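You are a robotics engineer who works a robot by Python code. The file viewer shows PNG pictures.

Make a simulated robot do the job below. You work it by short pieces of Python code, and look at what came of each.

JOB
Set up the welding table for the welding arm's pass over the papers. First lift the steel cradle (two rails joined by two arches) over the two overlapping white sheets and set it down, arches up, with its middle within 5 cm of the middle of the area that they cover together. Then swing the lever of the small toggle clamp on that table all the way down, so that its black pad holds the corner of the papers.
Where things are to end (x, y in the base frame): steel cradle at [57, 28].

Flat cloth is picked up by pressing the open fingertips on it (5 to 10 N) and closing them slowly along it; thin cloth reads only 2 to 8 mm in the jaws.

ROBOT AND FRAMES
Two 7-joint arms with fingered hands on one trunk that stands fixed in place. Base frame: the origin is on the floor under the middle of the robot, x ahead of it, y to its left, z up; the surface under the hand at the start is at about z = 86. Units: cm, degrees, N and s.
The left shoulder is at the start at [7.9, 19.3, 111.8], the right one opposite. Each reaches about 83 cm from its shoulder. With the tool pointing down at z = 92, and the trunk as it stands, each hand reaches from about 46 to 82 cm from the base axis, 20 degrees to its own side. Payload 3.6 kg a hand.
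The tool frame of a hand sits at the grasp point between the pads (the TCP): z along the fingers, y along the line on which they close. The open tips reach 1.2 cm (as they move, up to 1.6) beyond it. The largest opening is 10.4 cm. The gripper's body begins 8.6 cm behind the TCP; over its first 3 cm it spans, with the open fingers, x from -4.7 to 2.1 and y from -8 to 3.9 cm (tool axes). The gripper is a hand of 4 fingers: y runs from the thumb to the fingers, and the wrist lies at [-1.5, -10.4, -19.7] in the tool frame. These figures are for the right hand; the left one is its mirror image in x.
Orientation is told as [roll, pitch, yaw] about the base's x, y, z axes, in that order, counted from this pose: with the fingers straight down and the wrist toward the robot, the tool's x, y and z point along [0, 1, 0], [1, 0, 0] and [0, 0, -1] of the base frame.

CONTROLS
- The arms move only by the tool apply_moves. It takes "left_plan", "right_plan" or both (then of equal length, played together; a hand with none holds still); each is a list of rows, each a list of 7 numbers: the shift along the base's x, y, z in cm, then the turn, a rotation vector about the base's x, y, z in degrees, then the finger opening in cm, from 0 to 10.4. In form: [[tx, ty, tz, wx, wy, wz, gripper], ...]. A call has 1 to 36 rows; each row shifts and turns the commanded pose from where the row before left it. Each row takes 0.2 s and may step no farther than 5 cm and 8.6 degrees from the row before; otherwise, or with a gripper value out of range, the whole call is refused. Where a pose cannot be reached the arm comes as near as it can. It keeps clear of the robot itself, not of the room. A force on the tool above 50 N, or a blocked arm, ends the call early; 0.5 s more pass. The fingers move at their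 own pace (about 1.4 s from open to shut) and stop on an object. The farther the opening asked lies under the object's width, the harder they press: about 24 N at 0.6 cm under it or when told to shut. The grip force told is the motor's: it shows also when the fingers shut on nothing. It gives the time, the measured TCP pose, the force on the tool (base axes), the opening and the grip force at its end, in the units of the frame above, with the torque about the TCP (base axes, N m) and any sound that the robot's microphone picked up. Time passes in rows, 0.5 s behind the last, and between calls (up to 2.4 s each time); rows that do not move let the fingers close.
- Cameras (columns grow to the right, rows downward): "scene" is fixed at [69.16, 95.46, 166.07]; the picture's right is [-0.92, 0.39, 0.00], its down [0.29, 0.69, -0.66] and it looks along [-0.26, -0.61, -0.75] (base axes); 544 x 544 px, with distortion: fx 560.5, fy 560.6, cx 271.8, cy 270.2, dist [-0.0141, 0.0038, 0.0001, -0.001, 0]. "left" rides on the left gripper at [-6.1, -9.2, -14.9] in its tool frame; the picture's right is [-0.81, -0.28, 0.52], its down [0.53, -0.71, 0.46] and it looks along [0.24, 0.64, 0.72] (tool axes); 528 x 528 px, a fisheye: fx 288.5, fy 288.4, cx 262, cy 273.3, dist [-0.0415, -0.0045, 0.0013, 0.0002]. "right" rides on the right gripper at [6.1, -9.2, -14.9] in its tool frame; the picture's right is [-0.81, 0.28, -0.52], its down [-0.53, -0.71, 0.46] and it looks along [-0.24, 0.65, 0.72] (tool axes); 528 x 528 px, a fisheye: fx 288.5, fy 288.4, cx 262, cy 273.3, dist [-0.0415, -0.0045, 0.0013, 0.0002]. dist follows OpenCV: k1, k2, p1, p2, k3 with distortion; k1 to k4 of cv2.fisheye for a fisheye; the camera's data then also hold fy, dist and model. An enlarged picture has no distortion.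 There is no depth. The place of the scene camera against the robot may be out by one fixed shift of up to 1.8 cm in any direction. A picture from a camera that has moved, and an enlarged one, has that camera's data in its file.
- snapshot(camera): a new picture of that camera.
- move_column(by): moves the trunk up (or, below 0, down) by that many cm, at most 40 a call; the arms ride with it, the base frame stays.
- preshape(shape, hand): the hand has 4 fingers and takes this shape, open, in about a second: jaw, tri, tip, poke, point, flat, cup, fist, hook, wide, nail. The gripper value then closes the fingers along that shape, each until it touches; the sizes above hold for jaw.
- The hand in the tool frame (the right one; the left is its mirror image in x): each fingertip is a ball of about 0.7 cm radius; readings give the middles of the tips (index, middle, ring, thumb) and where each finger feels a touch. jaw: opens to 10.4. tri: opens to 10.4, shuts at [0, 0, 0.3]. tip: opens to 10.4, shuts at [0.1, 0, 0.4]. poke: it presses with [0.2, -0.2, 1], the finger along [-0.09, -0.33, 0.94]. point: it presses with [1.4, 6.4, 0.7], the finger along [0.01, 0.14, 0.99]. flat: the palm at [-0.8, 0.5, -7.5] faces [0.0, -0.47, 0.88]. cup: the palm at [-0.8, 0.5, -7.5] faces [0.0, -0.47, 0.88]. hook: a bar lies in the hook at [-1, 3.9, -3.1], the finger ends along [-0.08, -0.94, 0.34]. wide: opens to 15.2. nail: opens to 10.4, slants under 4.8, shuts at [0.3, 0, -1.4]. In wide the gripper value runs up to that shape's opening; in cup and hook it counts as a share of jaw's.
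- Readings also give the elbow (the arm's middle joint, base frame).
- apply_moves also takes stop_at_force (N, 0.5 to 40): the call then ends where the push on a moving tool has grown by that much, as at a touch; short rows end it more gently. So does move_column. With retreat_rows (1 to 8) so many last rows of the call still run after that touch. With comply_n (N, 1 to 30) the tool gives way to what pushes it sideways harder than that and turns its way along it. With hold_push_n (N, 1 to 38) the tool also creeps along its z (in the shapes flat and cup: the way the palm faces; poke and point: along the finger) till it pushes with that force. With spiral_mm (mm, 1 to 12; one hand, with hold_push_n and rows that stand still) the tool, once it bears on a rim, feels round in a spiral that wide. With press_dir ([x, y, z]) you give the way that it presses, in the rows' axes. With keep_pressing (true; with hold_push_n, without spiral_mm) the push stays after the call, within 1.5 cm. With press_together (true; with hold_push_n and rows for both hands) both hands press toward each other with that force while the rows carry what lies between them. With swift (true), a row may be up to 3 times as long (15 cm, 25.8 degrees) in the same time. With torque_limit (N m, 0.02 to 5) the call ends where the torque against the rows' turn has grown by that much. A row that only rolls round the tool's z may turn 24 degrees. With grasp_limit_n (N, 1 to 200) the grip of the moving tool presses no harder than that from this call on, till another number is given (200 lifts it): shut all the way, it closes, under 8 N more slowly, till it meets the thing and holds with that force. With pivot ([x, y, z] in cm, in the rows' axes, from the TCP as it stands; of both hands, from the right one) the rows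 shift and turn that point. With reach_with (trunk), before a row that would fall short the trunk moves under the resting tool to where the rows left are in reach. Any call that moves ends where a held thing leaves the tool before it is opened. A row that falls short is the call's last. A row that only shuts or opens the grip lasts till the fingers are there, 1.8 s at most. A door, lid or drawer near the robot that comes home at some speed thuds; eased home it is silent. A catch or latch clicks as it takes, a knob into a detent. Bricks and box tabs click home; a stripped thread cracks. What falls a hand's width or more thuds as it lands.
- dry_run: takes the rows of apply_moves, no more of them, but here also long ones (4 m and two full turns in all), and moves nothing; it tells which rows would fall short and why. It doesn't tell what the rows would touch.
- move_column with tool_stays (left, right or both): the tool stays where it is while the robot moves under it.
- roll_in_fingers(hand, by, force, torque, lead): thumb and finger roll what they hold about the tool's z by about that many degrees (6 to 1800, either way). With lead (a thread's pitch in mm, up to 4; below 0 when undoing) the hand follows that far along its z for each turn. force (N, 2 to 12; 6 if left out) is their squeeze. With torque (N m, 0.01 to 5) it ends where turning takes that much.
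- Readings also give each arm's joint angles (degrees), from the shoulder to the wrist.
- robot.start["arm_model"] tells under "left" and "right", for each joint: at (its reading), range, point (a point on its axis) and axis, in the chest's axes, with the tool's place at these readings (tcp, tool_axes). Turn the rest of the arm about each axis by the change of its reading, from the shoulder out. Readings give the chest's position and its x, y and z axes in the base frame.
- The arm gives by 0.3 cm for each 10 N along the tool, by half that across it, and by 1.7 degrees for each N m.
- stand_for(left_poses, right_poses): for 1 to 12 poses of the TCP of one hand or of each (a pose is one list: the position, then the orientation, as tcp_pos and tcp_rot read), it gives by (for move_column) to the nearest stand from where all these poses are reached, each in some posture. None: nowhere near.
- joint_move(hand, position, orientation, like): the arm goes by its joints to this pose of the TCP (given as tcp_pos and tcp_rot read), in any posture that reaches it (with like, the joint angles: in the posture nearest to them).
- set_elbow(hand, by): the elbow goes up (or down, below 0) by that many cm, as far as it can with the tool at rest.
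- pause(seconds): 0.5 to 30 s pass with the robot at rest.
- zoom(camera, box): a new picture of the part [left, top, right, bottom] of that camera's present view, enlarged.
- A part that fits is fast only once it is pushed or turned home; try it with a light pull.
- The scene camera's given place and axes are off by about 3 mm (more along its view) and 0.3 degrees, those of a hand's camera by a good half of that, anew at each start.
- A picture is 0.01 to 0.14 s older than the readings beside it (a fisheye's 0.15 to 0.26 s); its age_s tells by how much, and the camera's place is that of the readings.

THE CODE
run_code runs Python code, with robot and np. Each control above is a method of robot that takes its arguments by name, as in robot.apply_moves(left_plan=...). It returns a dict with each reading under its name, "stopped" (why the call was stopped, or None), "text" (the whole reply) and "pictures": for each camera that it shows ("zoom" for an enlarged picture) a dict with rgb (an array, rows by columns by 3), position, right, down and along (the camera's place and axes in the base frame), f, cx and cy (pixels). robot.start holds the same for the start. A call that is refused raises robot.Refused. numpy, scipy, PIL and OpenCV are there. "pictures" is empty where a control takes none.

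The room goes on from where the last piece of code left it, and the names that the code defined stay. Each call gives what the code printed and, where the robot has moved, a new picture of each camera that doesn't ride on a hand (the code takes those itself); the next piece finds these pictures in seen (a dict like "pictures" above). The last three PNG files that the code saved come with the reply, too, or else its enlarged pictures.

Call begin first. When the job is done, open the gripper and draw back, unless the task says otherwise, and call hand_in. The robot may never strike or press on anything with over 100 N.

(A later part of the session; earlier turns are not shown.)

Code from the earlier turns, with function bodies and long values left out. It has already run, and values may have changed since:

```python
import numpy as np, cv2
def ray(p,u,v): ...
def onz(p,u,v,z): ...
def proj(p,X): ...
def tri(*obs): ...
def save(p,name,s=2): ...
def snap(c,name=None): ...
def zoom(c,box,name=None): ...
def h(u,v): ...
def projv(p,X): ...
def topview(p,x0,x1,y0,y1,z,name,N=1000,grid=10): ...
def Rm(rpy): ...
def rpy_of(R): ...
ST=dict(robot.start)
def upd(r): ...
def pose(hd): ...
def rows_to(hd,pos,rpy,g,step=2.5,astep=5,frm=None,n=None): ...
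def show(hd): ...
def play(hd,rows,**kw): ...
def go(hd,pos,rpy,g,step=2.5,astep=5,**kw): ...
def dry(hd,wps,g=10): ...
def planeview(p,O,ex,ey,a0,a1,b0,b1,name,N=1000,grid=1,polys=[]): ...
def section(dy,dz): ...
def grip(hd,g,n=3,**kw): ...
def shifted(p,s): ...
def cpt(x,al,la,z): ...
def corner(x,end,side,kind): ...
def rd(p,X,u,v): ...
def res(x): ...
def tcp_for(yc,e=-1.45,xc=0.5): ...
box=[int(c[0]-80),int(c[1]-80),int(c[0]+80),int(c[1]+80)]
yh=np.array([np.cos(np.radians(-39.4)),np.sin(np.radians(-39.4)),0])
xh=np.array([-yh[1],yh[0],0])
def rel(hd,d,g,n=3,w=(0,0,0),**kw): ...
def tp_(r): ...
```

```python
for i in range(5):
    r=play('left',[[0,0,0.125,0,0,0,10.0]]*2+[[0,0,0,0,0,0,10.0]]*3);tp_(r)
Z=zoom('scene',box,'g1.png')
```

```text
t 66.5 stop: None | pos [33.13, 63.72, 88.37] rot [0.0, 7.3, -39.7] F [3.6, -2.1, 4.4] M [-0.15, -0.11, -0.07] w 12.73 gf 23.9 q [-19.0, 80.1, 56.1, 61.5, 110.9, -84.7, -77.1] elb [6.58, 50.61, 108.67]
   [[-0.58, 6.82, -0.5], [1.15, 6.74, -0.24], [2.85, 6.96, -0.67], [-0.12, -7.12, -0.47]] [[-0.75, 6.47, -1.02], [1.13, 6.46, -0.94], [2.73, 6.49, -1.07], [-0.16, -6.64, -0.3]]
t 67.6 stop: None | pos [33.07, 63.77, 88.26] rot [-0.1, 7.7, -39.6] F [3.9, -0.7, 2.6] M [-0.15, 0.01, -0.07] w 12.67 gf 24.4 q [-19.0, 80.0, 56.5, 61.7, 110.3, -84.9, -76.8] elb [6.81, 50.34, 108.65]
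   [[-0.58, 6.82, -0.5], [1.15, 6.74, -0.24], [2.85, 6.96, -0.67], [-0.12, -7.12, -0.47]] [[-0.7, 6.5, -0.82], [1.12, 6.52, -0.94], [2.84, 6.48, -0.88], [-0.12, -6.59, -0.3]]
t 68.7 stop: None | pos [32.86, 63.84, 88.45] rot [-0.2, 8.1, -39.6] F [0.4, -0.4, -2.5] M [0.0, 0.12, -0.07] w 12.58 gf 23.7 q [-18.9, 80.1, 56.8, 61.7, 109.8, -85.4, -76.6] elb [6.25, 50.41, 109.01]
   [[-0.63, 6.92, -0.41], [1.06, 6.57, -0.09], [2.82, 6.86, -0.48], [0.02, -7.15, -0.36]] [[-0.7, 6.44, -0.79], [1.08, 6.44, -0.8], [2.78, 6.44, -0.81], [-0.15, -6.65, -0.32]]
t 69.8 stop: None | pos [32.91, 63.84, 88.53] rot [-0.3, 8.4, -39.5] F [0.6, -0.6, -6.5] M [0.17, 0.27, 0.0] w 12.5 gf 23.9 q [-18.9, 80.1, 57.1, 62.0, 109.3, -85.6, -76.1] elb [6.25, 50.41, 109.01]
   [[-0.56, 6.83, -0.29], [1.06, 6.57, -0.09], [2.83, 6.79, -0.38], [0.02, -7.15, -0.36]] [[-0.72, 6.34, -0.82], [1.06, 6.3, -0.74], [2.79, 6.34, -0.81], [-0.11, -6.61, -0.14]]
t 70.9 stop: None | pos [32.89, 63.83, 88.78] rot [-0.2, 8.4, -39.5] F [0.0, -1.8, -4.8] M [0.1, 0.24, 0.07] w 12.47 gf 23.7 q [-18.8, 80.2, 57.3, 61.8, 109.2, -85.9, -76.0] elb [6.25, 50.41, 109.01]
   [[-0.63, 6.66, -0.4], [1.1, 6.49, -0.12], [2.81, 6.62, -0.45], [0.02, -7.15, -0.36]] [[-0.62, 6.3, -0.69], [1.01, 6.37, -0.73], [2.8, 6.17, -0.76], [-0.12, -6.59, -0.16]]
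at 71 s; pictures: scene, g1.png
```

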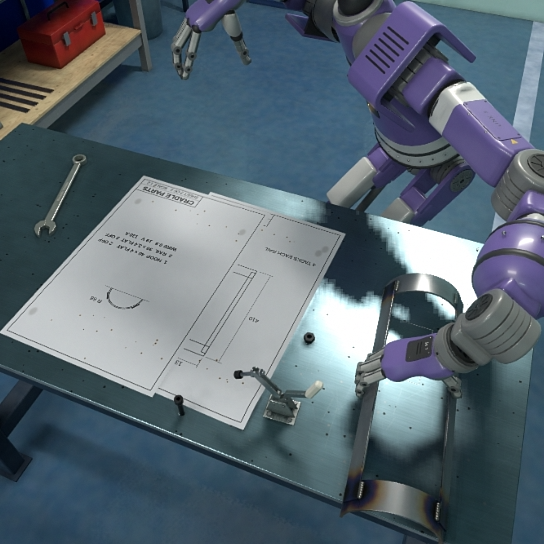

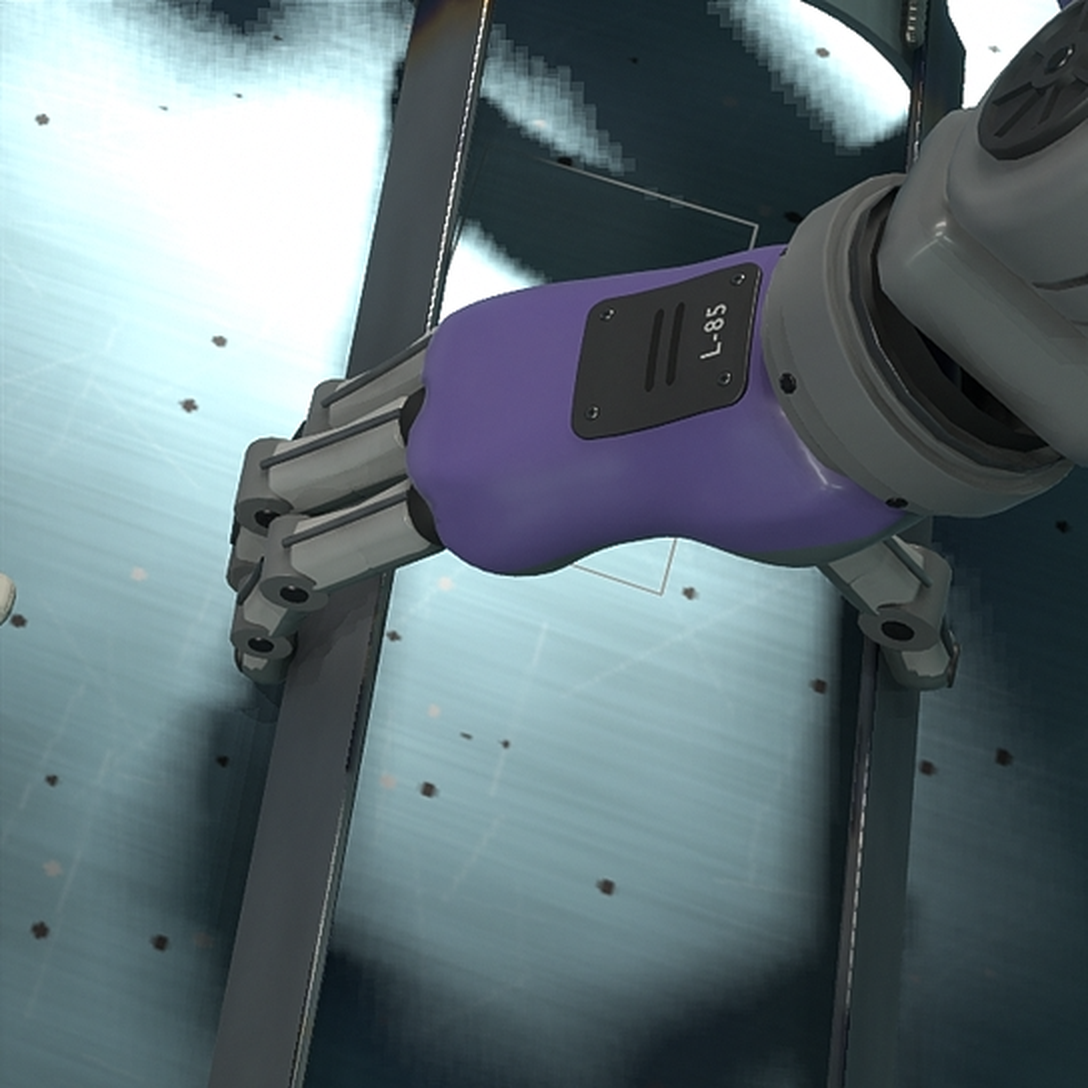

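```python
r=play('left',[[0,0,-0.12,0,0,0,10.0]]*3+[[0,0,0,0,0,0,10.0]]*3);tp_(r)
r=play('left',[[0,0,0,0,0,0,10.0]]*4,grasp_limit_n=7);tp_(r)
for i in range(4):
    r=play('left',[list(np.array([0,0,-0.12]))+list(-0.6*xh)+[10.0]]*2+[[0,0,0,0,0,0,10.0]]*2,stop_at_force=15);tp_(r)
    if r['stopped'] or r['left_contact_force'][2]>22: break
Z=zoom('scene',box,'g1.png')
```

```text
t 72.2 stop: None | pos [32.9, 63.81, 88.62] rot [-0.2, 9.1, -39.4] F [-1.0, -1.0, 0.9] M [0.36, 0.5, 0.08] w 12.47 gf 24.0 q [-18.9, 80.4, 56.9, 62.0, 108.9, -85.5, -75.8] elb [6.81, 50.29, 108.66]
   [[-0.73, 6.68, -0.39], [1.1, 6.49, -0.12], [2.81, 6.62, -0.45], [0.02, -7.15, -0.36]] [[-0.69, 6.28, -0.68], [1.12, 6.29, -0.67], [2.91, 6.3, -0.73], [-0.09, -6.63, -0.26]]
t 73.5 stop: None | pos [32.91, 63.9, 88.72] rot [-0.2, 8.7, -39.5] F [-2.1, 2.6, 1.6] M [0.28, 0.45, -0.02] w 12.52 gf 7.4 q [-18.9, 80.4, 56.9, 61.7, 109.1, -85.7, -76.2] elb [6.81, 50.29, 108.66]
   [[-0.72, 6.96, -0.39], [1.18, 6.81, -0.04], [2.82, 6.85, -0.49], [-0.12, -6.98, -0.45]] [[-0.72, 6.34, -0.86], [1.14, 6.4, -0.81], [2.73, 6.36, -0.82], [-0.15, -6.44, -0.17]]
t 74.4 stop: None | pos [32.88, 63.87, 88.7] rot [-0.3, 8.5, -39.6] F [-0.8, 3.4, 5.2] M [0.52, 0.68, 0.0] w 12.53 gf 7.0 q [-18.7, 80.4, 56.7, 61.3, 109.6, -85.7, -76.5] elb [6.81, 50.29, 108.66]
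   [[-0.67, 6.97, -0.38], [1.18, 6.81, -0.04], [2.82, 6.85, -0.49], [-0.12, -6.98, -0.45]] [[-0.73, 6.41, -0.7], [1.01, 6.34, -0.72], [2.77, 6.39, -0.69], [-0.07, -6.59, -0.17]]
t 75.6 stop: None | pos [32.94, 63.91, 88.67] rot [0.0, 7.9, -39.7] F [-2.9, 2.5, 12.3] M [0.71, 0.92, -0.01] w 12.54 gf 6.9 q [-18.5, 80.4, 56.2, 60.9, 110.2, -85.4, -77.3] elb [6.91, 50.32, 108.85]
   [[-0.68, 6.99, -0.44], [1.18, 6.81, -0.04], [2.66, 6.93, -0.5], [-0.23, -6.97, -0.56]] [[-0.61, 6.38, -0.63], [1.11, 6.35, -0.66], [2.68, 6.38, -0.75], [-0.26, -6.59, -0.33]]
t 76.6 stop: None | pos [32.84, 63.97, 88.5] rot [0.1, 6.9, -39.5] F [-4.8, 3.7, 16.7] M [0.83, 1.2, 0.02] w 12.54 gf 7.1 q [-18.1, 80.2, 55.8, 60.3, 111.1, -85.2, -77.9] elb [6.57, 50.58, 108.8]
   [[-0.68, 6.99, -0.44], [1.18, 6.81, -0.04], [2.66, 6.93, -0.5], [-0.16, -7.15, -0.49]] [[-0.69, 6.37, -0.63], [1.07, 6.32, -0.57], [2.71, 6.42, -0.57], [-0.05, -6.67, -0.3]]
t 77.6 stop: None | pos [32.85, 64.01, 88.4] rot [0.1, 5.8, -39.7] F [-5.6, 3.8, 18.1] M [0.9, 1.16, -0.13] w 12.6 gf 6.7 q [-17.8, 80.1, 55.3, 59.6, 112.2, -85.1, -79.1] elb [6.92, 50.15, 108.81]
   [[-0.62, 6.96, -0.57], [1.17, 6.86, -0.21], [2.66, 6.93, -0.5], [-0.16, -7.17, -0.51]] [[-0.64, 6.42, -0.67], [1.07, 6.35, -0.59], [2.66, 6.4, -0.62], [-0.22, -6.81, -0.32]]
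at 78 s; pictures: scene, g1.png
```

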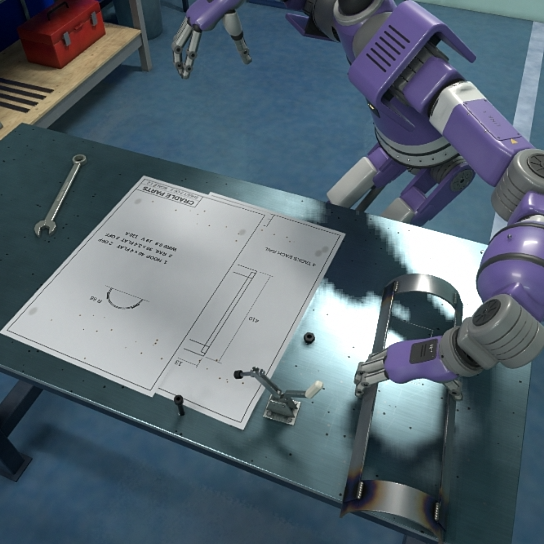

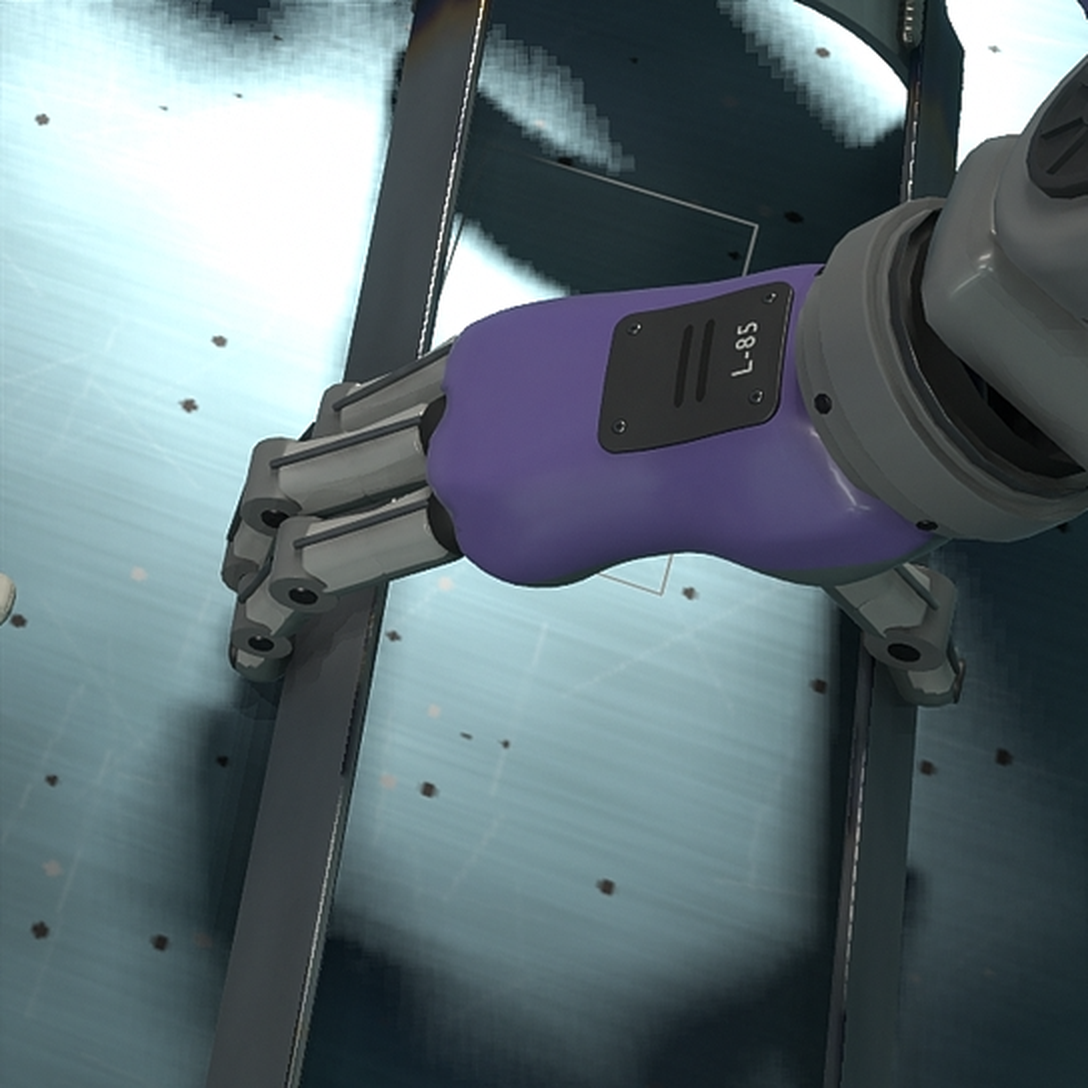

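```python
for i in range(6):
    r=play('left',[list(np.array([0,0,-0.04])-0.09*yh)+[0,0,0,10.0]]*2+[[0,0,0,0,0,0,10.0]]*2,stop_at_force=10);tp_(r)
    if r['stopped'] or r['left_contact_force'][2]>24: break
Z=zoom('scene',box,'g1.png')
```

```text
t 78.6 stop: None | pos [32.89, 64.02, 88.3] rot [0.1, 5.4, -39.9] F [-4.1, 2.1, 17.3] M [0.75, 0.97, -0.13] w 12.69 gf 7.1 q [-17.6, 80.2, 54.8, 58.9, 112.9, -85.1, -79.9] elb [6.92, 50.15, 108.81]
   [[-0.62, 6.96, -0.57], [1.17, 6.86, -0.21], [2.65, 6.93, -0.46], [-0.16, -7.17, -0.51]] [[-0.68, 6.54, -0.73], [1.1, 6.47, -0.72], [2.69, 6.3, -0.72], [-0.16, -6.83, -0.33]]
t 79.6 stop: None | pos [32.67, 64.18, 88.08] rot [0.3, 4.9, -39.7] F [-0.1, -1.1, 14.3] M [0.58, 0.7, -0.02] w 12.77 gf 6.9 q [-17.5, 79.8, 54.7, 58.7, 113.2, -85.0, -80.3] elb [6.56, 50.14, 108.47]
   [[-0.64, 7.13, -0.56], [1.1, 7.01, -0.23], [2.82, 7.05, -0.55], [-0.16, -7.17, -0.51]] [[-0.74, 6.58, -0.66], [1.07, 6.57, -0.71], [2.78, 6.52, -0.79], [-0.17, -6.79, -0.31]]
t 80.7 stop: None | pos [32.59, 64.04, 88.18] rot [0.1, 4.5, -39.7] F [-0.7, -2.1, 13.1] M [0.52, 0.61, -0.05] w 12.83 gf 6.2 q [-17.4, 79.6, 54.8, 58.7, 113.3, -85.0, -80.5] elb [6.27, 50.51, 108.27]
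   [[-0.58, 7.21, -0.66], [1.1, 7.01, -0.23], [2.77, 7.09, -0.63], [-0.16, -7.16, -0.54]] [[-0.68, 6.59, -0.74], [1.05, 6.64, -0.81], [2.8, 6.65, -0.78], [-0.13, -6.72, -0.31]]
t 81.7 stop: None | pos [32.68, 64.07, 88.11] rot [0.3, 4.1, -39.9] F [1.6, -3.5, 13.4] M [0.47, 0.55, -0.13] w 12.82 gf 6.7 q [-17.2, 79.7, 54.3, 58.1, 113.9, -85.1, -81.3] elb [6.8, 50.25, 108.56]
   [[-0.58, 7.21, -0.66], [1.1, 7.01, -0.23], [2.77, 7.09, -0.63], [-0.27, -7.18, -0.63]] [[-0.72, 6.69, -0.78], [1.12, 6.6, -0.8], [2.82, 6.65, -0.79], [-0.22, -6.62, -0.44]]
t 82.7 stop: None | pos [32.55, 64.18, 88.08] rot [0.3, 3.9, -39.8] F [4.1, -4.9, 12.0] M [0.35, 0.43, -0.08] w 12.83 gf 6.9 q [-17.1, 79.7, 54.1, 57.7, 114.3, -85.1, -81.7] elb [6.33, 50.3, 108.49]
   [[-0.63, 7.26, -0.65], [1.09, 7.1, -0.33], [2.78, 7.21, -0.62], [-0.27, -7.18, -0.63]] [[-0.77, 6.63, -0.77], [1.14, 6.71, -0.84], [2.73, 6.76, -0.83], [-0.16, -6.77, -0.43]]
t 83.7 stop: None | pos [32.5, 64.31, 87.94] rot [0.3, 3.6, -39.8] F [5.7, -4.1, 12.9] M [0.32, 0.32, -0.02] w 12.85 gf 6.7 q [-17.0, 79.4, 54.2, 57.3, 114.4, -85.2, -82.1] elb [6.63, 50.48, 108.3]
   [[-0.63, 7.26, -0.65], [1.09, 7.1, -0.33], [2.78, 7.21, -0.62], [-0.27, -7.18, -0.63]] [[-0.7, 6.84, -0.8], [1.16, 6.71, -0.74], [2.88, 6.69, -0.76], [-0.09, -6.77, -0.39]]
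at 84 s; pictures: scene, g1.png
```

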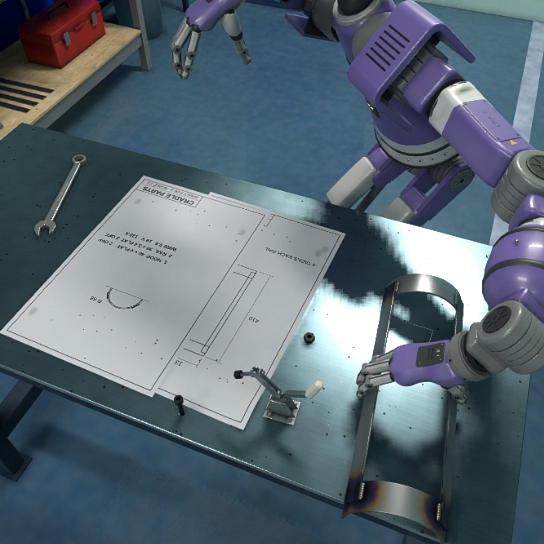

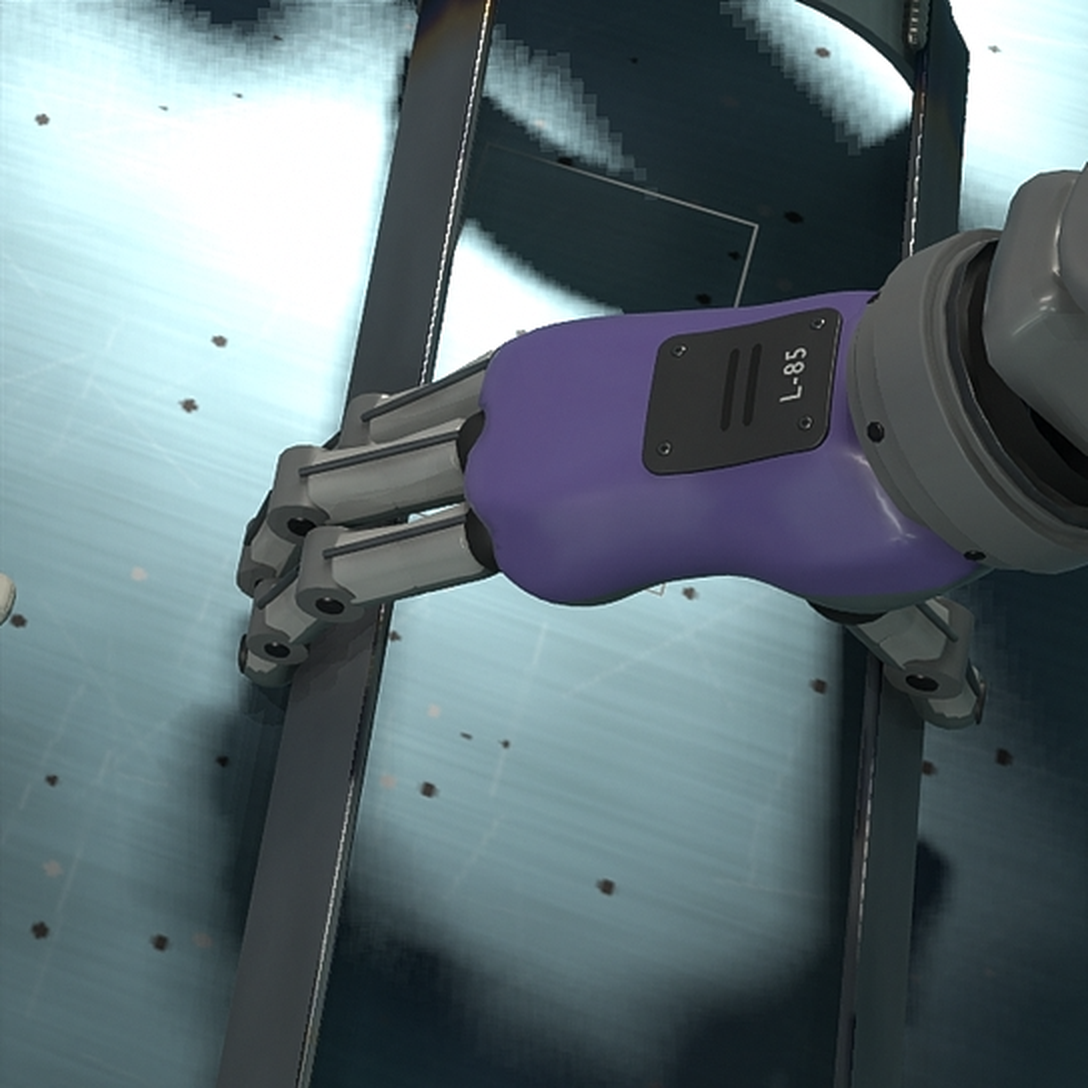

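```python
for i in range(6):
    r=play('left',[list(np.array([0,0,-0.1])-0.02*yh)+[0,0,0,10.0]]*2+[[0,0,0,0,0,0,10.0]]*2,stop_at_force=10);tp_(r)
    if r['stopped'] or r['left_contact_force'][2]>27: break
Z=zoom('scene',box,'g1.png')
```

```text
t 84.9 stop: None | pos [32.48, 64.31, 87.89] rot [0.2, 3.5, -39.8] F [5.9, -5.4, 14.7] M [0.24, 0.27, -0.02] w 12.87 gf 7.4 q [-16.9, 79.4, 54.1, 57.2, 114.5, -85.1, -82.3] elb [6.5, 50.43, 108.62]
   [[-0.63, 7.26, -0.65], [1.09, 7.1, -0.33], [2.78, 7.21, -0.62], [-0.1, -7.1, -0.59]] [[-0.73, 6.83, -0.96], [1.02, 6.87, -0.9], [2.83, 6.78, -0.81], [-0.1, -6.79, -0.4]]
t 85.9 stop: None | pos [32.32, 64.43, 87.86] rot [0.5, 3.4, -39.8] F [5.6, -2.7, 17.8] M [0.26, 0.23, -0.01] w 12.99 gf 7.2 q [-16.9, 79.2, 53.9, 57.3, 114.5, -85.0, -82.4] elb [6.42, 50.61, 108.35]
   [[-0.66, 7.42, -0.73], [1.05, 7.22, -0.34], [2.8, 7.27, -0.73], [-0.09, -7.36, -0.73]] [[-0.59, 6.85, -0.94], [1.1, 6.8, -1.0], [2.86, 6.76, -0.83], [-0.08, -6.84, -0.38]]
t 86.9 stop: None | pos [32.47, 64.42, 87.75] rot [0.5, 3.3, -39.8] F [3.7, -4.8, 19.7] M [0.25, 0.18, -0.01] w 13.04 gf 7.3 q [-16.7, 79.3, 53.4, 56.8, 115.0, -84.8, -83.0] elb [6.42, 50.61, 108.35]
   [[-0.64, 7.55, -0.68], [1.05, 7.22, -0.34], [2.8, 7.27, -0.73], [-0.09, -7.36, -0.73]] [[-0.81, 6.97, -1.06], [1.09, 6.9, -1.11], [2.83, 6.82, -1.03], [0.29, -5.52, -2.88]]
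t 87.9 stop: None | pos [32.45, 64.4, 87.73] rot [0.6, 3.3, -39.7] F [3.6, -2.9, 21.0] M [0.21, 0.22, 0.0] w 13.05 gf 6.7 q [-16.8, 79.1, 53.6, 57.1, 114.8, -84.7, -82.8] elb [6.41, 50.44, 108.15]
   [[-0.64, 7.55, -0.68], [1.05, 7.22, -0.34], [2.8, 7.27, -0.73], [-0.09, -7.36, -0.73]] [[-0.66, 6.84, -1.12], [1.06, 6.88, -1.04], [2.78, 6.79, -1.07], [0.27, -5.48, -3.04]]
t 88.9 stop: None | pos [32.43, 64.53, 87.6] rot [0.7, 3.3, -39.6] F [1.6, -2.9, 26.2] M [0.33, 0.28, 0.0] w 13.05 gf 6.8 q [-16.7, 79.1, 53.4, 57.2, 114.7, -84.5, -82.8] elb [6.41, 50.44, 108.15]
   [[-0.64, 7.55, -0.68], [1.05, 7.22, -0.34], [2.76, 7.38, -0.72], [0.06, -7.3, -0.67]] [[-0.64, 6.89, -1.13], [1.12, 6.84, -1.22], [2.8, 6.76, -1.15], [0.36, -5.38, -3.01]]
t 89.9 stop: None | pos [32.45, 64.42, 87.44] rot [0.8, 3.6, -39.6] F [1.1, -1.4, 30.7] M [0.44, 0.35, 0.0] w 13.11 gf 7.0 q [-16.7, 79.1, 53.2, 57.3, 114.6, -84.3, -82.8] elb [6.41, 50.44, 108.15]
   [[-0.56, 7.5, -0.82], [1.05, 7.22, -0.34], [2.76, 7.38, -0.72], [0.06, -7.3, -0.67]] [[-0.74, 6.87, -1.31], [1.12, 6.92, -1.29], [2.81, 6.83, -1.2], [0.28, -5.36, -3.08]]
at 90 s; pictures: scene, g1.png
```

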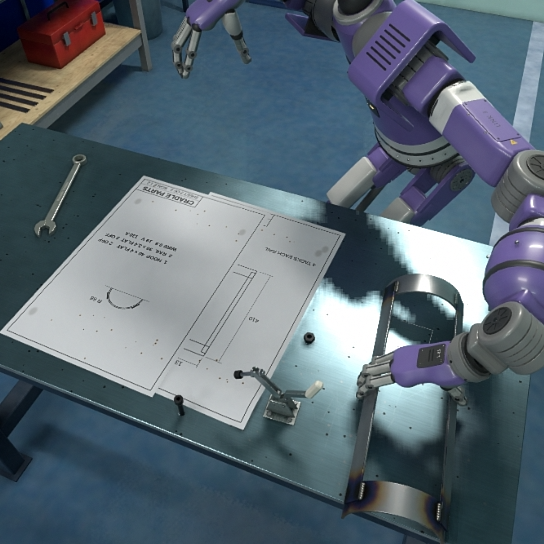

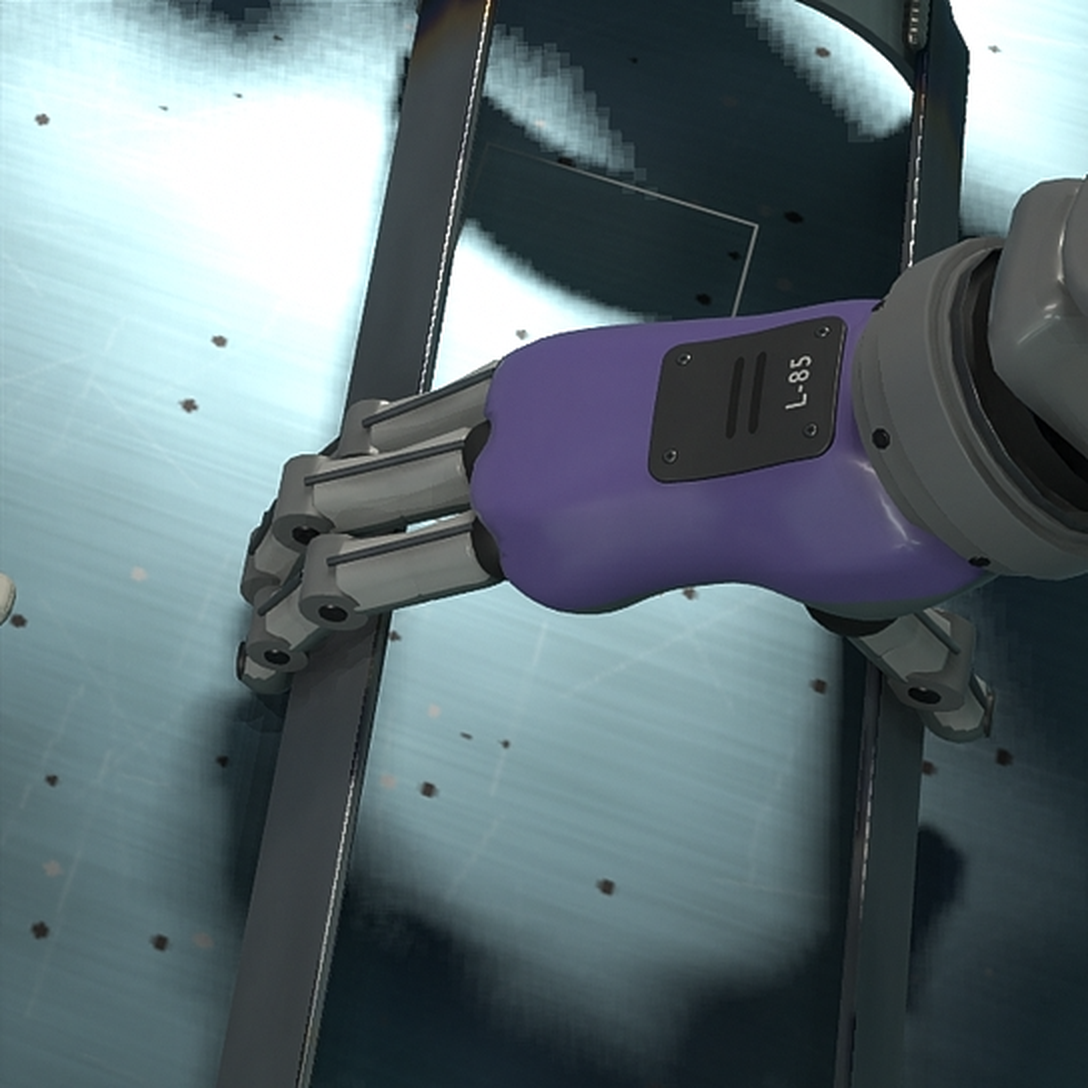

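```python
r=play('left',[[0,0,0.1,0,0,0,10.0]]*2+[[0,0,0,0,0,0,10.0]]*4,grasp_limit_n=200);tp_(r)
for i in range(7):
    r=play('left',[[0,0,0.125,0,0,0,10.0]]*2+[[0,0,0,0,0,0,10.0]]*3);tp_(r)
Z=zoom('scene',box,'g1.png')
```

```text
t 91.2 stop: None | pos [32.44, 64.39, 87.46] rot [0.5, 3.7, -39.6] F [2.3, -3.2, 26.2] M [0.44, 0.44, -0.02] w 13.04 gf 24.0 q [-16.8, 79.1, 53.3, 57.4, 114.4, -84.4, -82.6] elb [6.41, 50.44, 108.15]
   [[-0.56, 7.4, -0.67], [1.08, 7.05, -0.33], [2.82, 7.28, -0.83], [0.03, -7.13, -0.73]] [[-0.56, 6.93, -1.34], [1.12, 6.87, -1.26], [2.82, 6.79, -1.2], [0.28, -5.47, -3.08]]
t 92.3 stop: None | pos [32.45, 64.41, 87.48] rot [0.5, 3.7, -39.7] F [2.9, -6.4, 22.0] M [0.42, 0.4, 0.02] w 13.02 gf 23.7 q [-16.7, 79.2, 53.2, 57.2, 114.5, -84.6, -82.6] elb [6.45, 50.35, 108.23]
   [[-0.56, 7.4, -0.67], [1.08, 7.05, -0.33], [2.82, 7.28, -0.83], [0.03, -7.13, -0.73]] [[-0.57, 6.93, -1.23], [1.09, 6.84, -1.31], [2.83, 6.93, -1.2], [0.21, -5.53, -2.99]]
t 93.4 stop: None | pos [32.38, 64.42, 87.69] rot [0.4, 3.8, -39.7] F [5.1, -6.6, 15.0] M [0.44, 0.43, 0.02] w 13.02 gf 23.9 q [-16.6, 79.2, 53.4, 57.2, 114.3, -84.8, -82.5] elb [6.45, 50.35, 108.23]
   [[-0.56, 7.4, -0.67], [1.13, 7.07, -0.36], [2.82, 7.28, -0.83], [-0.04, -7.14, -0.55]] [[-0.62, 6.94, -1.23], [1.05, 6.89, -1.23], [2.83, 6.94, -1.17], [0.32, -5.43, -3.05]]
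t 94.5 stop: None | pos [32.33, 64.41, 87.7] rot [0.2, 3.8, -39.7] F [5.9, -4.5, 13.1] M [0.36, 0.42, 0.0] w 13.02 gf 24.3 q [-16.6, 79.0, 53.7, 57.4, 114.0, -85.0, -82.3] elb [6.27, 50.25, 108.33]
   [[-0.56, 7.4, -0.67], [1.13, 7.07, -0.36], [2.82, 7.28, -0.83], [-0.04, -7.14, -0.55]] [[-0.62, 6.88, -1.29], [1.08, 6.99, -1.23], [2.82, 6.97, -1.21], [-0.02, -6.81, -0.37]]
t 95.6 stop: None | pos [32.18, 64.54, 87.62] rot [0.2, 3.8, -39.6] F [5.1, -2.4, 8.0] M [0.29, 0.41, 0.01] w 13.02 gf 24.2 q [-16.5, 79.0, 53.9, 57.3, 113.8, -85.3, -82.2] elb [6.27, 50.25, 108.33]
   [[-0.56, 7.4, -0.67], [1.13, 7.07, -0.36], [2.82, 7.28, -0.83], [-0.04, -7.14, -0.55]] [[-0.68, 6.94, -1.19], [1.03, 6.87, -1.23], [2.74, 6.88, -1.25], [0.0, -6.9, -0.27]]
t 96.7 stop: None | pos [32.08, 64.57, 87.69] rot [0.1, 4.1, -39.9] F [3.7, -1.8, 5.1] M [0.29, 0.49, -0.16] w 13.03 gf 24.0 q [-16.5, 79.1, 54.0, 57.1, 113.6, -85.7, -82.3] elb [6.27, 50.25, 108.33]
   [[-0.56, 7.4, -0.67], [1.13, 7.07, -0.36], [2.82, 7.28, -0.83], [-0.04, -7.14, -0.55]] [[-0.64, 6.93, -1.3], [1.03, 6.87, -1.25], [2.79, 6.91, -1.21], [0.3, -5.53, -2.92]]
t 97.8 stop: None | pos [31.9, 64.72, 87.7] rot [0.0, 4.1, -39.7] F [3.1, -2.0, 0.9] M [0.25, 0.42, -0.04] w 13.02 gf 24.0 q [-16.4, 79.0, 54.2, 56.9, 113.4, -86.0, -82.3] elb [6.27, 50.25, 108.33]
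   [[-0.56, 7.4, -0.67], [1.13, 7.07, -0.36], [2.82, 7.28, -0.83], [-0.15, -7.19, -0.62]] [[-0.56, 6.89, -1.11], [1.1, 6.86, -1.2], [2.79, 6.84, -1.22], [-0.11, -6.78, -0.46]]
t 98.9 stop: None | pos [31.87, 64.75, 87.73] rot [-0.2, 4.1, -39.5] F [1.9, -1.6, -2.6] M [0.27, 0.41, 0.03] w 13.01 gf 24.0 q [-16.4, 79.0, 54.3, 57.0, 113.2, -86.1, -82.1] elb [6.27, 50.25, 108.33]
   [[-0.56, 7.4, -0.67], [1.13, 7.07, -0.36], [2.82, 7.28, -0.83], [-0.18, -7.11, -0.6]] [[-0.6, 6.88, -1.1], [1.09, 6.85, -1.11], [2.78, 6.71, -1.16], [-0.08, -6.68, -0.36]]
at 99 s; pictures: scene, g1.png
```

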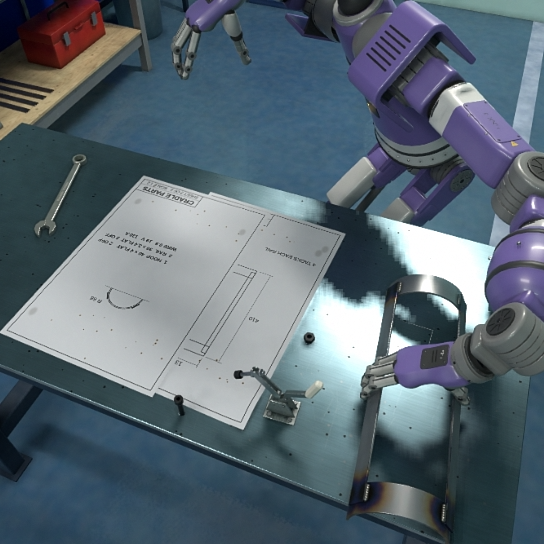

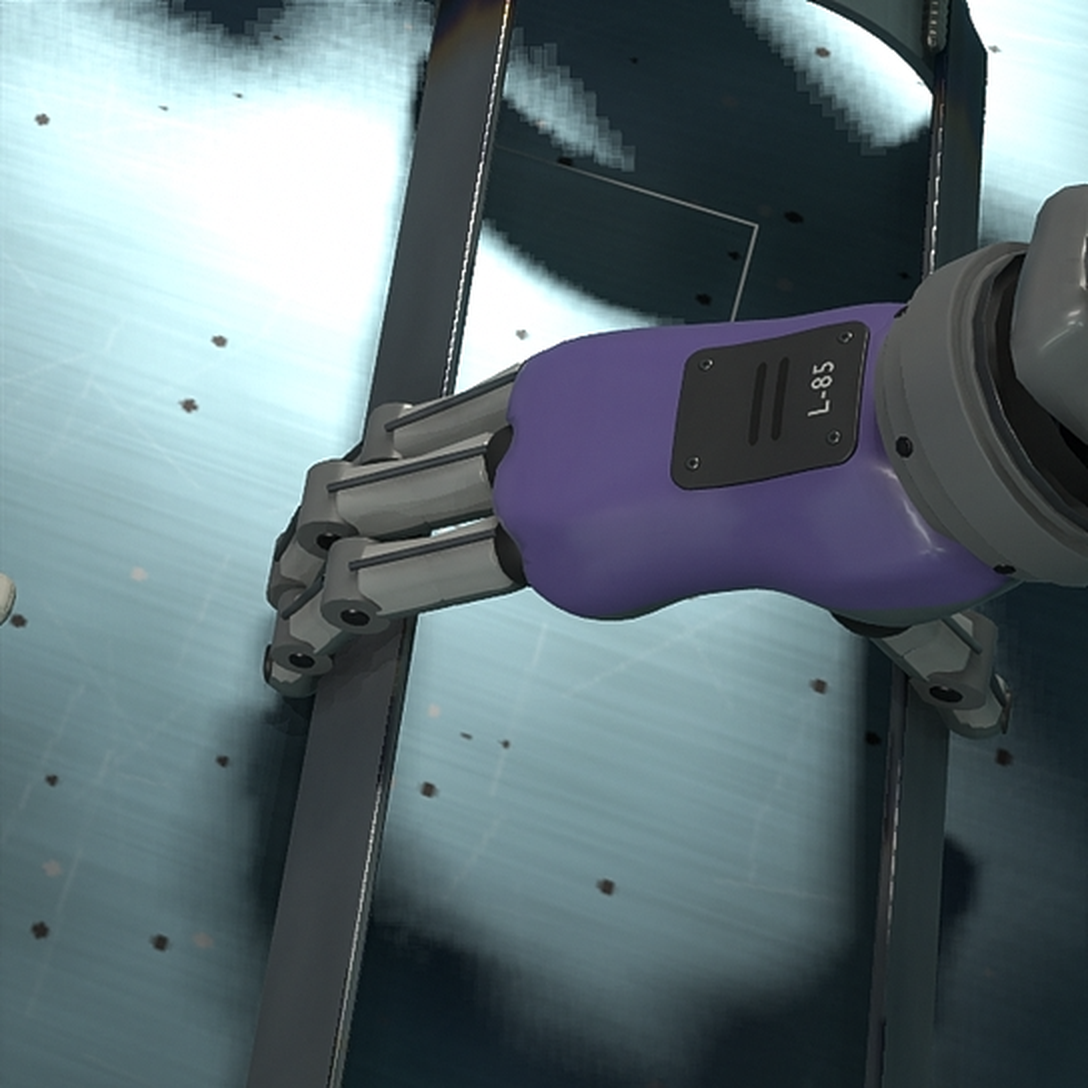

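```python
def loads(r):
    F=np.array(r['left_contact_force']);Mx=np.array(r['left_moment'])@xh
    print('   finger %.1f thumb %.1f'%((F[2]-Mx/.068)/2,(F[2]+Mx/.068)/2))
for i in range(4):
    r=play('left',[[0,0,0.1]+list(0.15*xh)+[10.0]]*2+[[0,0,0,0,0,0,10.0]]*4);tp_(r);loads(r)
Z=zoom('scene',box,'g1.png')
```

```text
t 100.2 stop: None | pos [31.86, 64.78, 87.93] rot [-0.2, 4.5, -39.5] F [1.4, -0.2, -3.9] M [0.21, 0.44, 0.03] w 12.96 gf 24.0 q [-16.4, 79.0, 54.8, 57.2, 112.7, -86.4, -81.6] elb [6.27, 50.25, 108.33]
   [[-0.54, 7.3, -0.64], [1.1, 6.95, -0.16], [2.79, 7.2, -0.66], [0.05, -7.08, -0.63]] [[-0.69, 6.72, -1.1], [1.15, 6.81, -1.11], [2.83, 6.74, -1.05], [-0.05, -6.69, -0.38]]
   finger -5.4 thumb 1.5
t 101.5 stop: None | pos [31.71, 64.6, 88.18] rot [-0.2, 4.7, -39.3] F [1.3, 0.9, -3.9] M [0.22, 0.4, 0.0] w 12.9 gf 23.8 q [-16.5, 78.7, 55.7, 57.9, 111.8, -86.8, -80.8] elb [6.08, 50.19, 108.13]
   [[-0.65, 7.21, -0.54], [1.15, 6.92, -0.23], [2.79, 7.2, -0.66], [0.0, -7.14, -0.53]] [[-0.61, 6.73, -1.06], [1.11, 6.75, -1.11], [2.77, 6.71, -1.12], [-0.01, -6.73, -0.32]]
   finger -5.2 thumb 1.3
t 102.8 stop: None | pos [31.86, 64.68, 88.25] rot [-0.4, 4.9, -39.7] F [1.1, 0.1, -4.1] M [0.23, 0.39, -0.13] w 12.78 gf 24.1 q [-16.4, 79.1, 55.5, 57.6, 111.8, -87.1, -80.9] elb [6.23, 50.59, 108.28]
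   [[-0.65, 7.21, -0.54], [1.1, 6.89, -0.18], [2.78, 7.11, -0.59], [-0.08, -7.07, -0.51]] [[-0.63, 6.64, -1.06], [1.07, 6.74, -0.97], [2.77, 6.6, -1.01], [-0.04, -6.64, -0.27]]
   finger -5.3 thumb 1.2
t 104.1 stop: None | pos [31.77, 64.58, 88.57] rot [-0.2, 5.0, -39.7] F [0.9, -0.1, -3.5] M [0.26, 0.44, -0.14] w 12.7 gf 24.4 q [-16.4, 78.8, 56.3, 58.1, 111.1, -87.6, -80.5] elb [6.12, 50.47, 108.41]
   [[-0.61, 7.1, -0.48], [1.1, 6.89, -0.18], [2.78, 7.11, -0.59], [-0.02, -7.01, -0.5]] [[-0.52, 6.63, -0.95], [1.11, 6.65, -0.98], [2.74, 6.65, -0.98], [-0.1, -6.55, -0.33]]
   finger -5.5 thumb 2.0
at 104 s; pictures: scene, g1.png
```

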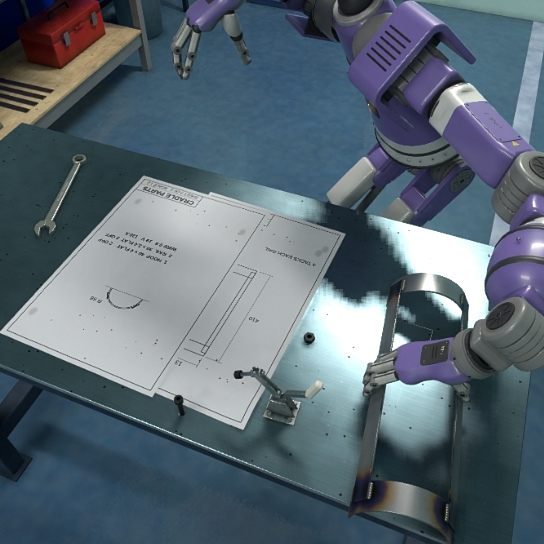

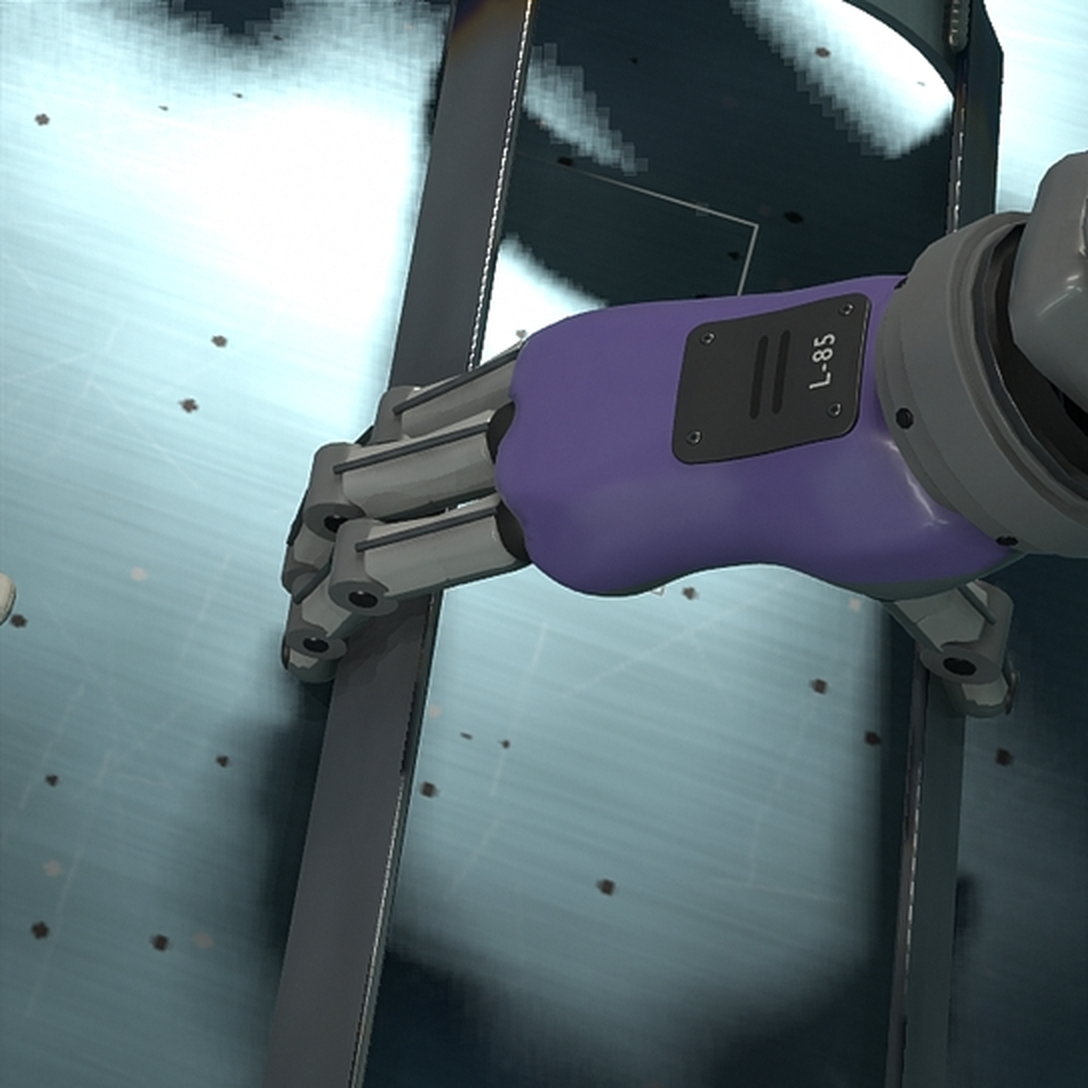

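```python
r=play('left',[[0,0,-0.15,0,0,0,10.0]]*4+[[0,0,0,0,0,0,10.0]]*3);tp_(r);loads(r)
r=play('left',[[0,0,0,0,0,0,10.0]]*4,grasp_limit_n=8);tp_(r)
def settle(zt,tilt,n=10,fmax=33):
    for i in range(n):
        p,rp=pose('left');F=np.array(ST['left_contact_force'])
        dz=np.clip(zt-p[2],-0.2,0.2);da=np.clip(tilt-rp[1],-1.2,1.2);dy=np.clip(0.025*(F@yh),-0.15,0.15)
        if rp[1]-tilt>1.5: dz=max(dz,-0.12)
        if abs(zt-p[2])<0.08 and abs(da)<0.3: break
        r=play('left',[list((np.array([0,0,dz])+dy*yh)/2)+list(da/2*xh)+[10.0]]*2+[[0,0,0,0,0,0,10.0]]*3,stop_at_force=12);tp_(r);loads(r)
        if r['stopped'] or r['left_contact_force'][2]>fmax: break
settle(87.45,0.0)
Z=zoom('scene',box,'g1.png')
```

```text
t 105.6 stop: None | pos [31.87, 64.6, 88.09] rot [-0.2, 5.9, -39.8] F [0.8, -2.6, 5.1] M [0.6, 0.9, -0.14] w 12.62 gf 24.1 q [-16.5, 79.2, 55.5, 58.2, 110.9, -87.0, -80.4] elb [6.29, 50.39, 108.16]
   [[-0.61, 7.1, -0.48], [1.1, 6.89, -0.18], [2.69, 6.94, -0.51], [-0.13, -7.11, -0.56]] [[-0.57, 6.68, -1.02], [1.07, 6.58, -0.99], [2.87, 6.51, -1.06], [-0.08, -6.66, -0.33]]
   finger -5.4 thumb 10.5
t 106.9 stop: None | pos [31.77, 64.55, 88.13] rot [-0.2, 5.9, -39.6] F [0.8, -2.5, 3.7] M [0.54, 0.78, -0.08] w 12.75 gf 8.1 q [-16.5, 79.0, 55.5, 58.4, 110.9, -86.8, -80.3] elb [6.33, 50.34, 108.33]
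   [[-0.55, 7.18, -0.63], [1.02, 6.85, -0.22], [2.74, 7.08, -0.6], [-0.13, -7.11, -0.56]] [[-0.6, 6.6, -0.95], [1.14, 6.62, -1.04], [2.74, 6.64, -1.04], [-0.05, -6.67, -0.3]]
t 108.0 stop: None | pos [31.82, 64.6, 88.08] rot [0.1, 5.2, -39.7] F [0.8, -2.7, 5.5] M [0.65, 0.85, -0.07] w 12.73 gf 8.0 q [-16.2, 79.1, 55.0, 57.8, 111.6, -86.6, -81.1] elb [6.35, 50.45, 108.22]
   [[-0.55, 7.18, -0.63], [1.02, 6.85, -0.22], [2.74, 7.08, -0.6], [-0.11, -7.14, -0.42]] [[-0.75, 6.58, -0.84], [1.07, 6.61, -0.88], [2.68, 6.59, -0.88], [-0.12, -6.7, -0.29]]
   finger -5.1 thumb 10.6
t 109.2 stop: None | pos [31.95, 64.74, 88.09] rot [0.1, 4.2, -39.7] F [-0.3, -0.8, 8.3] M [0.69, 0.95, -0.04] w 12.74 gf 7.6 q [-15.8, 78.9, 54.7, 57.2, 112.5, -86.6, -81.8] elb [6.05, 50.37, 108.31]
   [[-0.55, 7.18, -0.63], [1.02, 6.85, -0.22], [2.74, 7.08, -0.6], [-0.1, -7.16, -0.66]] [[-0.59, 6.57, -0.7], [1.01, 6.63, -0.73], [2.64, 6.56, -0.79], [-0.06, -6.82, -0.25]]
   finger -4.5 thumb 12.8
t 110.4 stop: None | pos [31.96, 64.75, 88.07] rot [-0.2, 3.3, -39.6] F [-0.4, -1.4, 8.3] M [0.73, 0.95, 0.03] w 12.82 gf 7.9 q [-15.4, 79.2, 53.9, 56.1, 113.7, -86.7, -82.5] elb [6.36, 50.55, 108.07]
   [[-0.55, 7.18, -0.63], [1.11, 7.02, -0.23], [2.74, 7.08, -0.6], [-0.09, -7.26, -0.5]] [[-0.57, 6.58, -0.62], [1.14, 6.71, -0.7], [2.77, 6.59, -0.66], [-0.11, -6.76, -0.33]]
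   finger -4.7 thumb 13.0
t 111.8 stop: None | pos [31.96, 64.76, 88.05] rot [-0.1, 2.3, -39.6] F [-3.2, -1.0, 12.5] M [0.86, 1.05, -0.04] w 12.89 gf 8.2 q [-15.0, 78.9, 53.6, 55.6, 114.6, -86.6, -83.3] elb [6.4, 50.12, 107.93]
   [[-0.55, 7.18, -0.63], [1.11, 7.02, -0.23], [2.74, 7.08, -0.6], [-0.09, -7.26, -0.5]] [[-0.58, 6.79, -0.64], [1.06, 6.56, -0.59], [2.68, 6.58, -0.66], [-0.03, -6.84, -0.42]]
   finger -3.7 thumb 16.2
t 113.2 stop: None | pos [31.86, 64.68, 88.09] rot [0.1, 0.8, -39.5] F [-1.5, 0.2, 14.5] M [0.87, 1.06, 0.0] w 13.0 gf 7.8 q [-14.5, 78.6, 53.3, 54.8, 115.7, -86.9, -84.3] elb [6.25, 50.19, 108.04]
   [[-0.56, 7.19, -0.62], [1.08, 7.26, -0.18], [2.74, 7.17, -0.62], [0.02, -7.29, -0.66]] [[-0.61, 6.7, -0.43], [1.08, 6.72, -0.36], [2.67, 6.7, -0.43], [-0.04, -6.9, -0.39]]
   finger -2.8 thumb 17.3
t 114.4 stop: None | pos [31.83, 64.82, 88.0] rot [0.1, 0.2, -39.6] F [-3.6, 2.8, 17.4] M [0.84, 1.01, 0.01] w 13.08 gf 8.6 q [-16.6, 79.2, 53.3, 53.9, 118.1, -86.1, -85.6] elb [6.39, 50.25, 108.18]
   [[-0.61, 7.19, -0.63], [1.04, 7.29, -0.31], [2.64, 7.05, -0.88], [-0.05, -7.45, -0.67]] [[-0.63, 6.75, -0.42], [1.12, 6.7, -0.41], [2.72, 6.56, -0.44], [-0.12, -7.0, -0.42]]
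   finger -1.0 thumb 18.4
t 115.6 stop: None | pos [31.89, 64.95, 87.91] rot [0.4, -1.2, -39.3] F [-4.6, 2.4, 18.5] M [0.44, 0.63, -0.11] w 12.87 gf 5.3 q [-15.9, 79.1, 52.3, 52.6, 119.7, -86.1, -86.9] elb [6.29, 50.43, 108.25]
   [[-0.73, 7.3, -0.51], [0.97, 7.29, -0.29], [2.67, 7.28, -0.8], [-0.12, -7.53, -0.65]] [[-0.77, 6.84, -0.28], [0.96, 6.81, -0.18], None, [-0.07, -6.87, -0.55]]
   finger 3.6 thumb 14.9
t 116.8 stop: None | pos [31.8, 64.71, 87.84] rot [0.2, -0.9, -39.7] F [-3.5, 3.1, 19.4] M [0.32, 0.39, 0.0] w 12.86 gf 5.3 q [-15.9, 79.2, 52.1, 52.7, 119.4, -86.1, -87.0] elb [6.29, 50.43, 108.25]
   [[-0.64, 7.38, -0.57], [1.08, 7.24, -0.29], [2.67, 7.28, -0.8], [-0.12, -7.53, -0.65]] [[-0.57, 6.9, -0.43], [1.06, 6.79, -0.36], [2.68, 6.75, -0.5], [-0.09, -6.88, -0.72]]
   finger 6.0 thumb 13.4
t 118.0 stop: None | pos [31.79, 64.82, 87.8] rot [0.4, -0.2, -39.7] F [-3.9, 2.9, 22.0] M [0.26, 0.31, -0.01] w 12.86 gf 5.3 q [-16.0, 79.1, 52.3, 53.2, 118.7, -85.9, -86.6] elb [6.29, 50.43, 108.25]
   [[-0.64, 7.38, -0.57], [1.08, 7.24, -0.29], [2.71, 7.43, -0.82], [-0.08, -7.39, -0.69]] [[-0.59, 6.9, -0.59], [1.07, 6.96, -0.61], [2.75, 6.92, -0.65], [0.28, -5.28, -3.21]]
   finger 8.0 thumb 14.0
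t 119.2 stop: None | pos [31.88, 64.93, 87.63] rot [0.5, 0.2, -39.6] F [-3.2, 0.4, 25.2] M [0.35, 0.43, -0.08] w 12.86 gf 4.9 q [-16.1, 79.1, 52.3, 53.4, 118.4, -85.5, -86.4] elb [6.29, 50.43, 108.25]
   [[-0.55, 7.49, -0.59], [1.09, 7.4, -0.4], [2.75, 7.42, -0.91], [-0.08, -7.39, -0.69]] [[-0.64, 6.95, -0.73], [1.09, 6.88, -0.71], [2.68, 6.87, -0.7], [0.29, -5.27, -3.33]]
   finger 8.5 thumb 16.7
at 119 s; pictures: scene, g1.png
```

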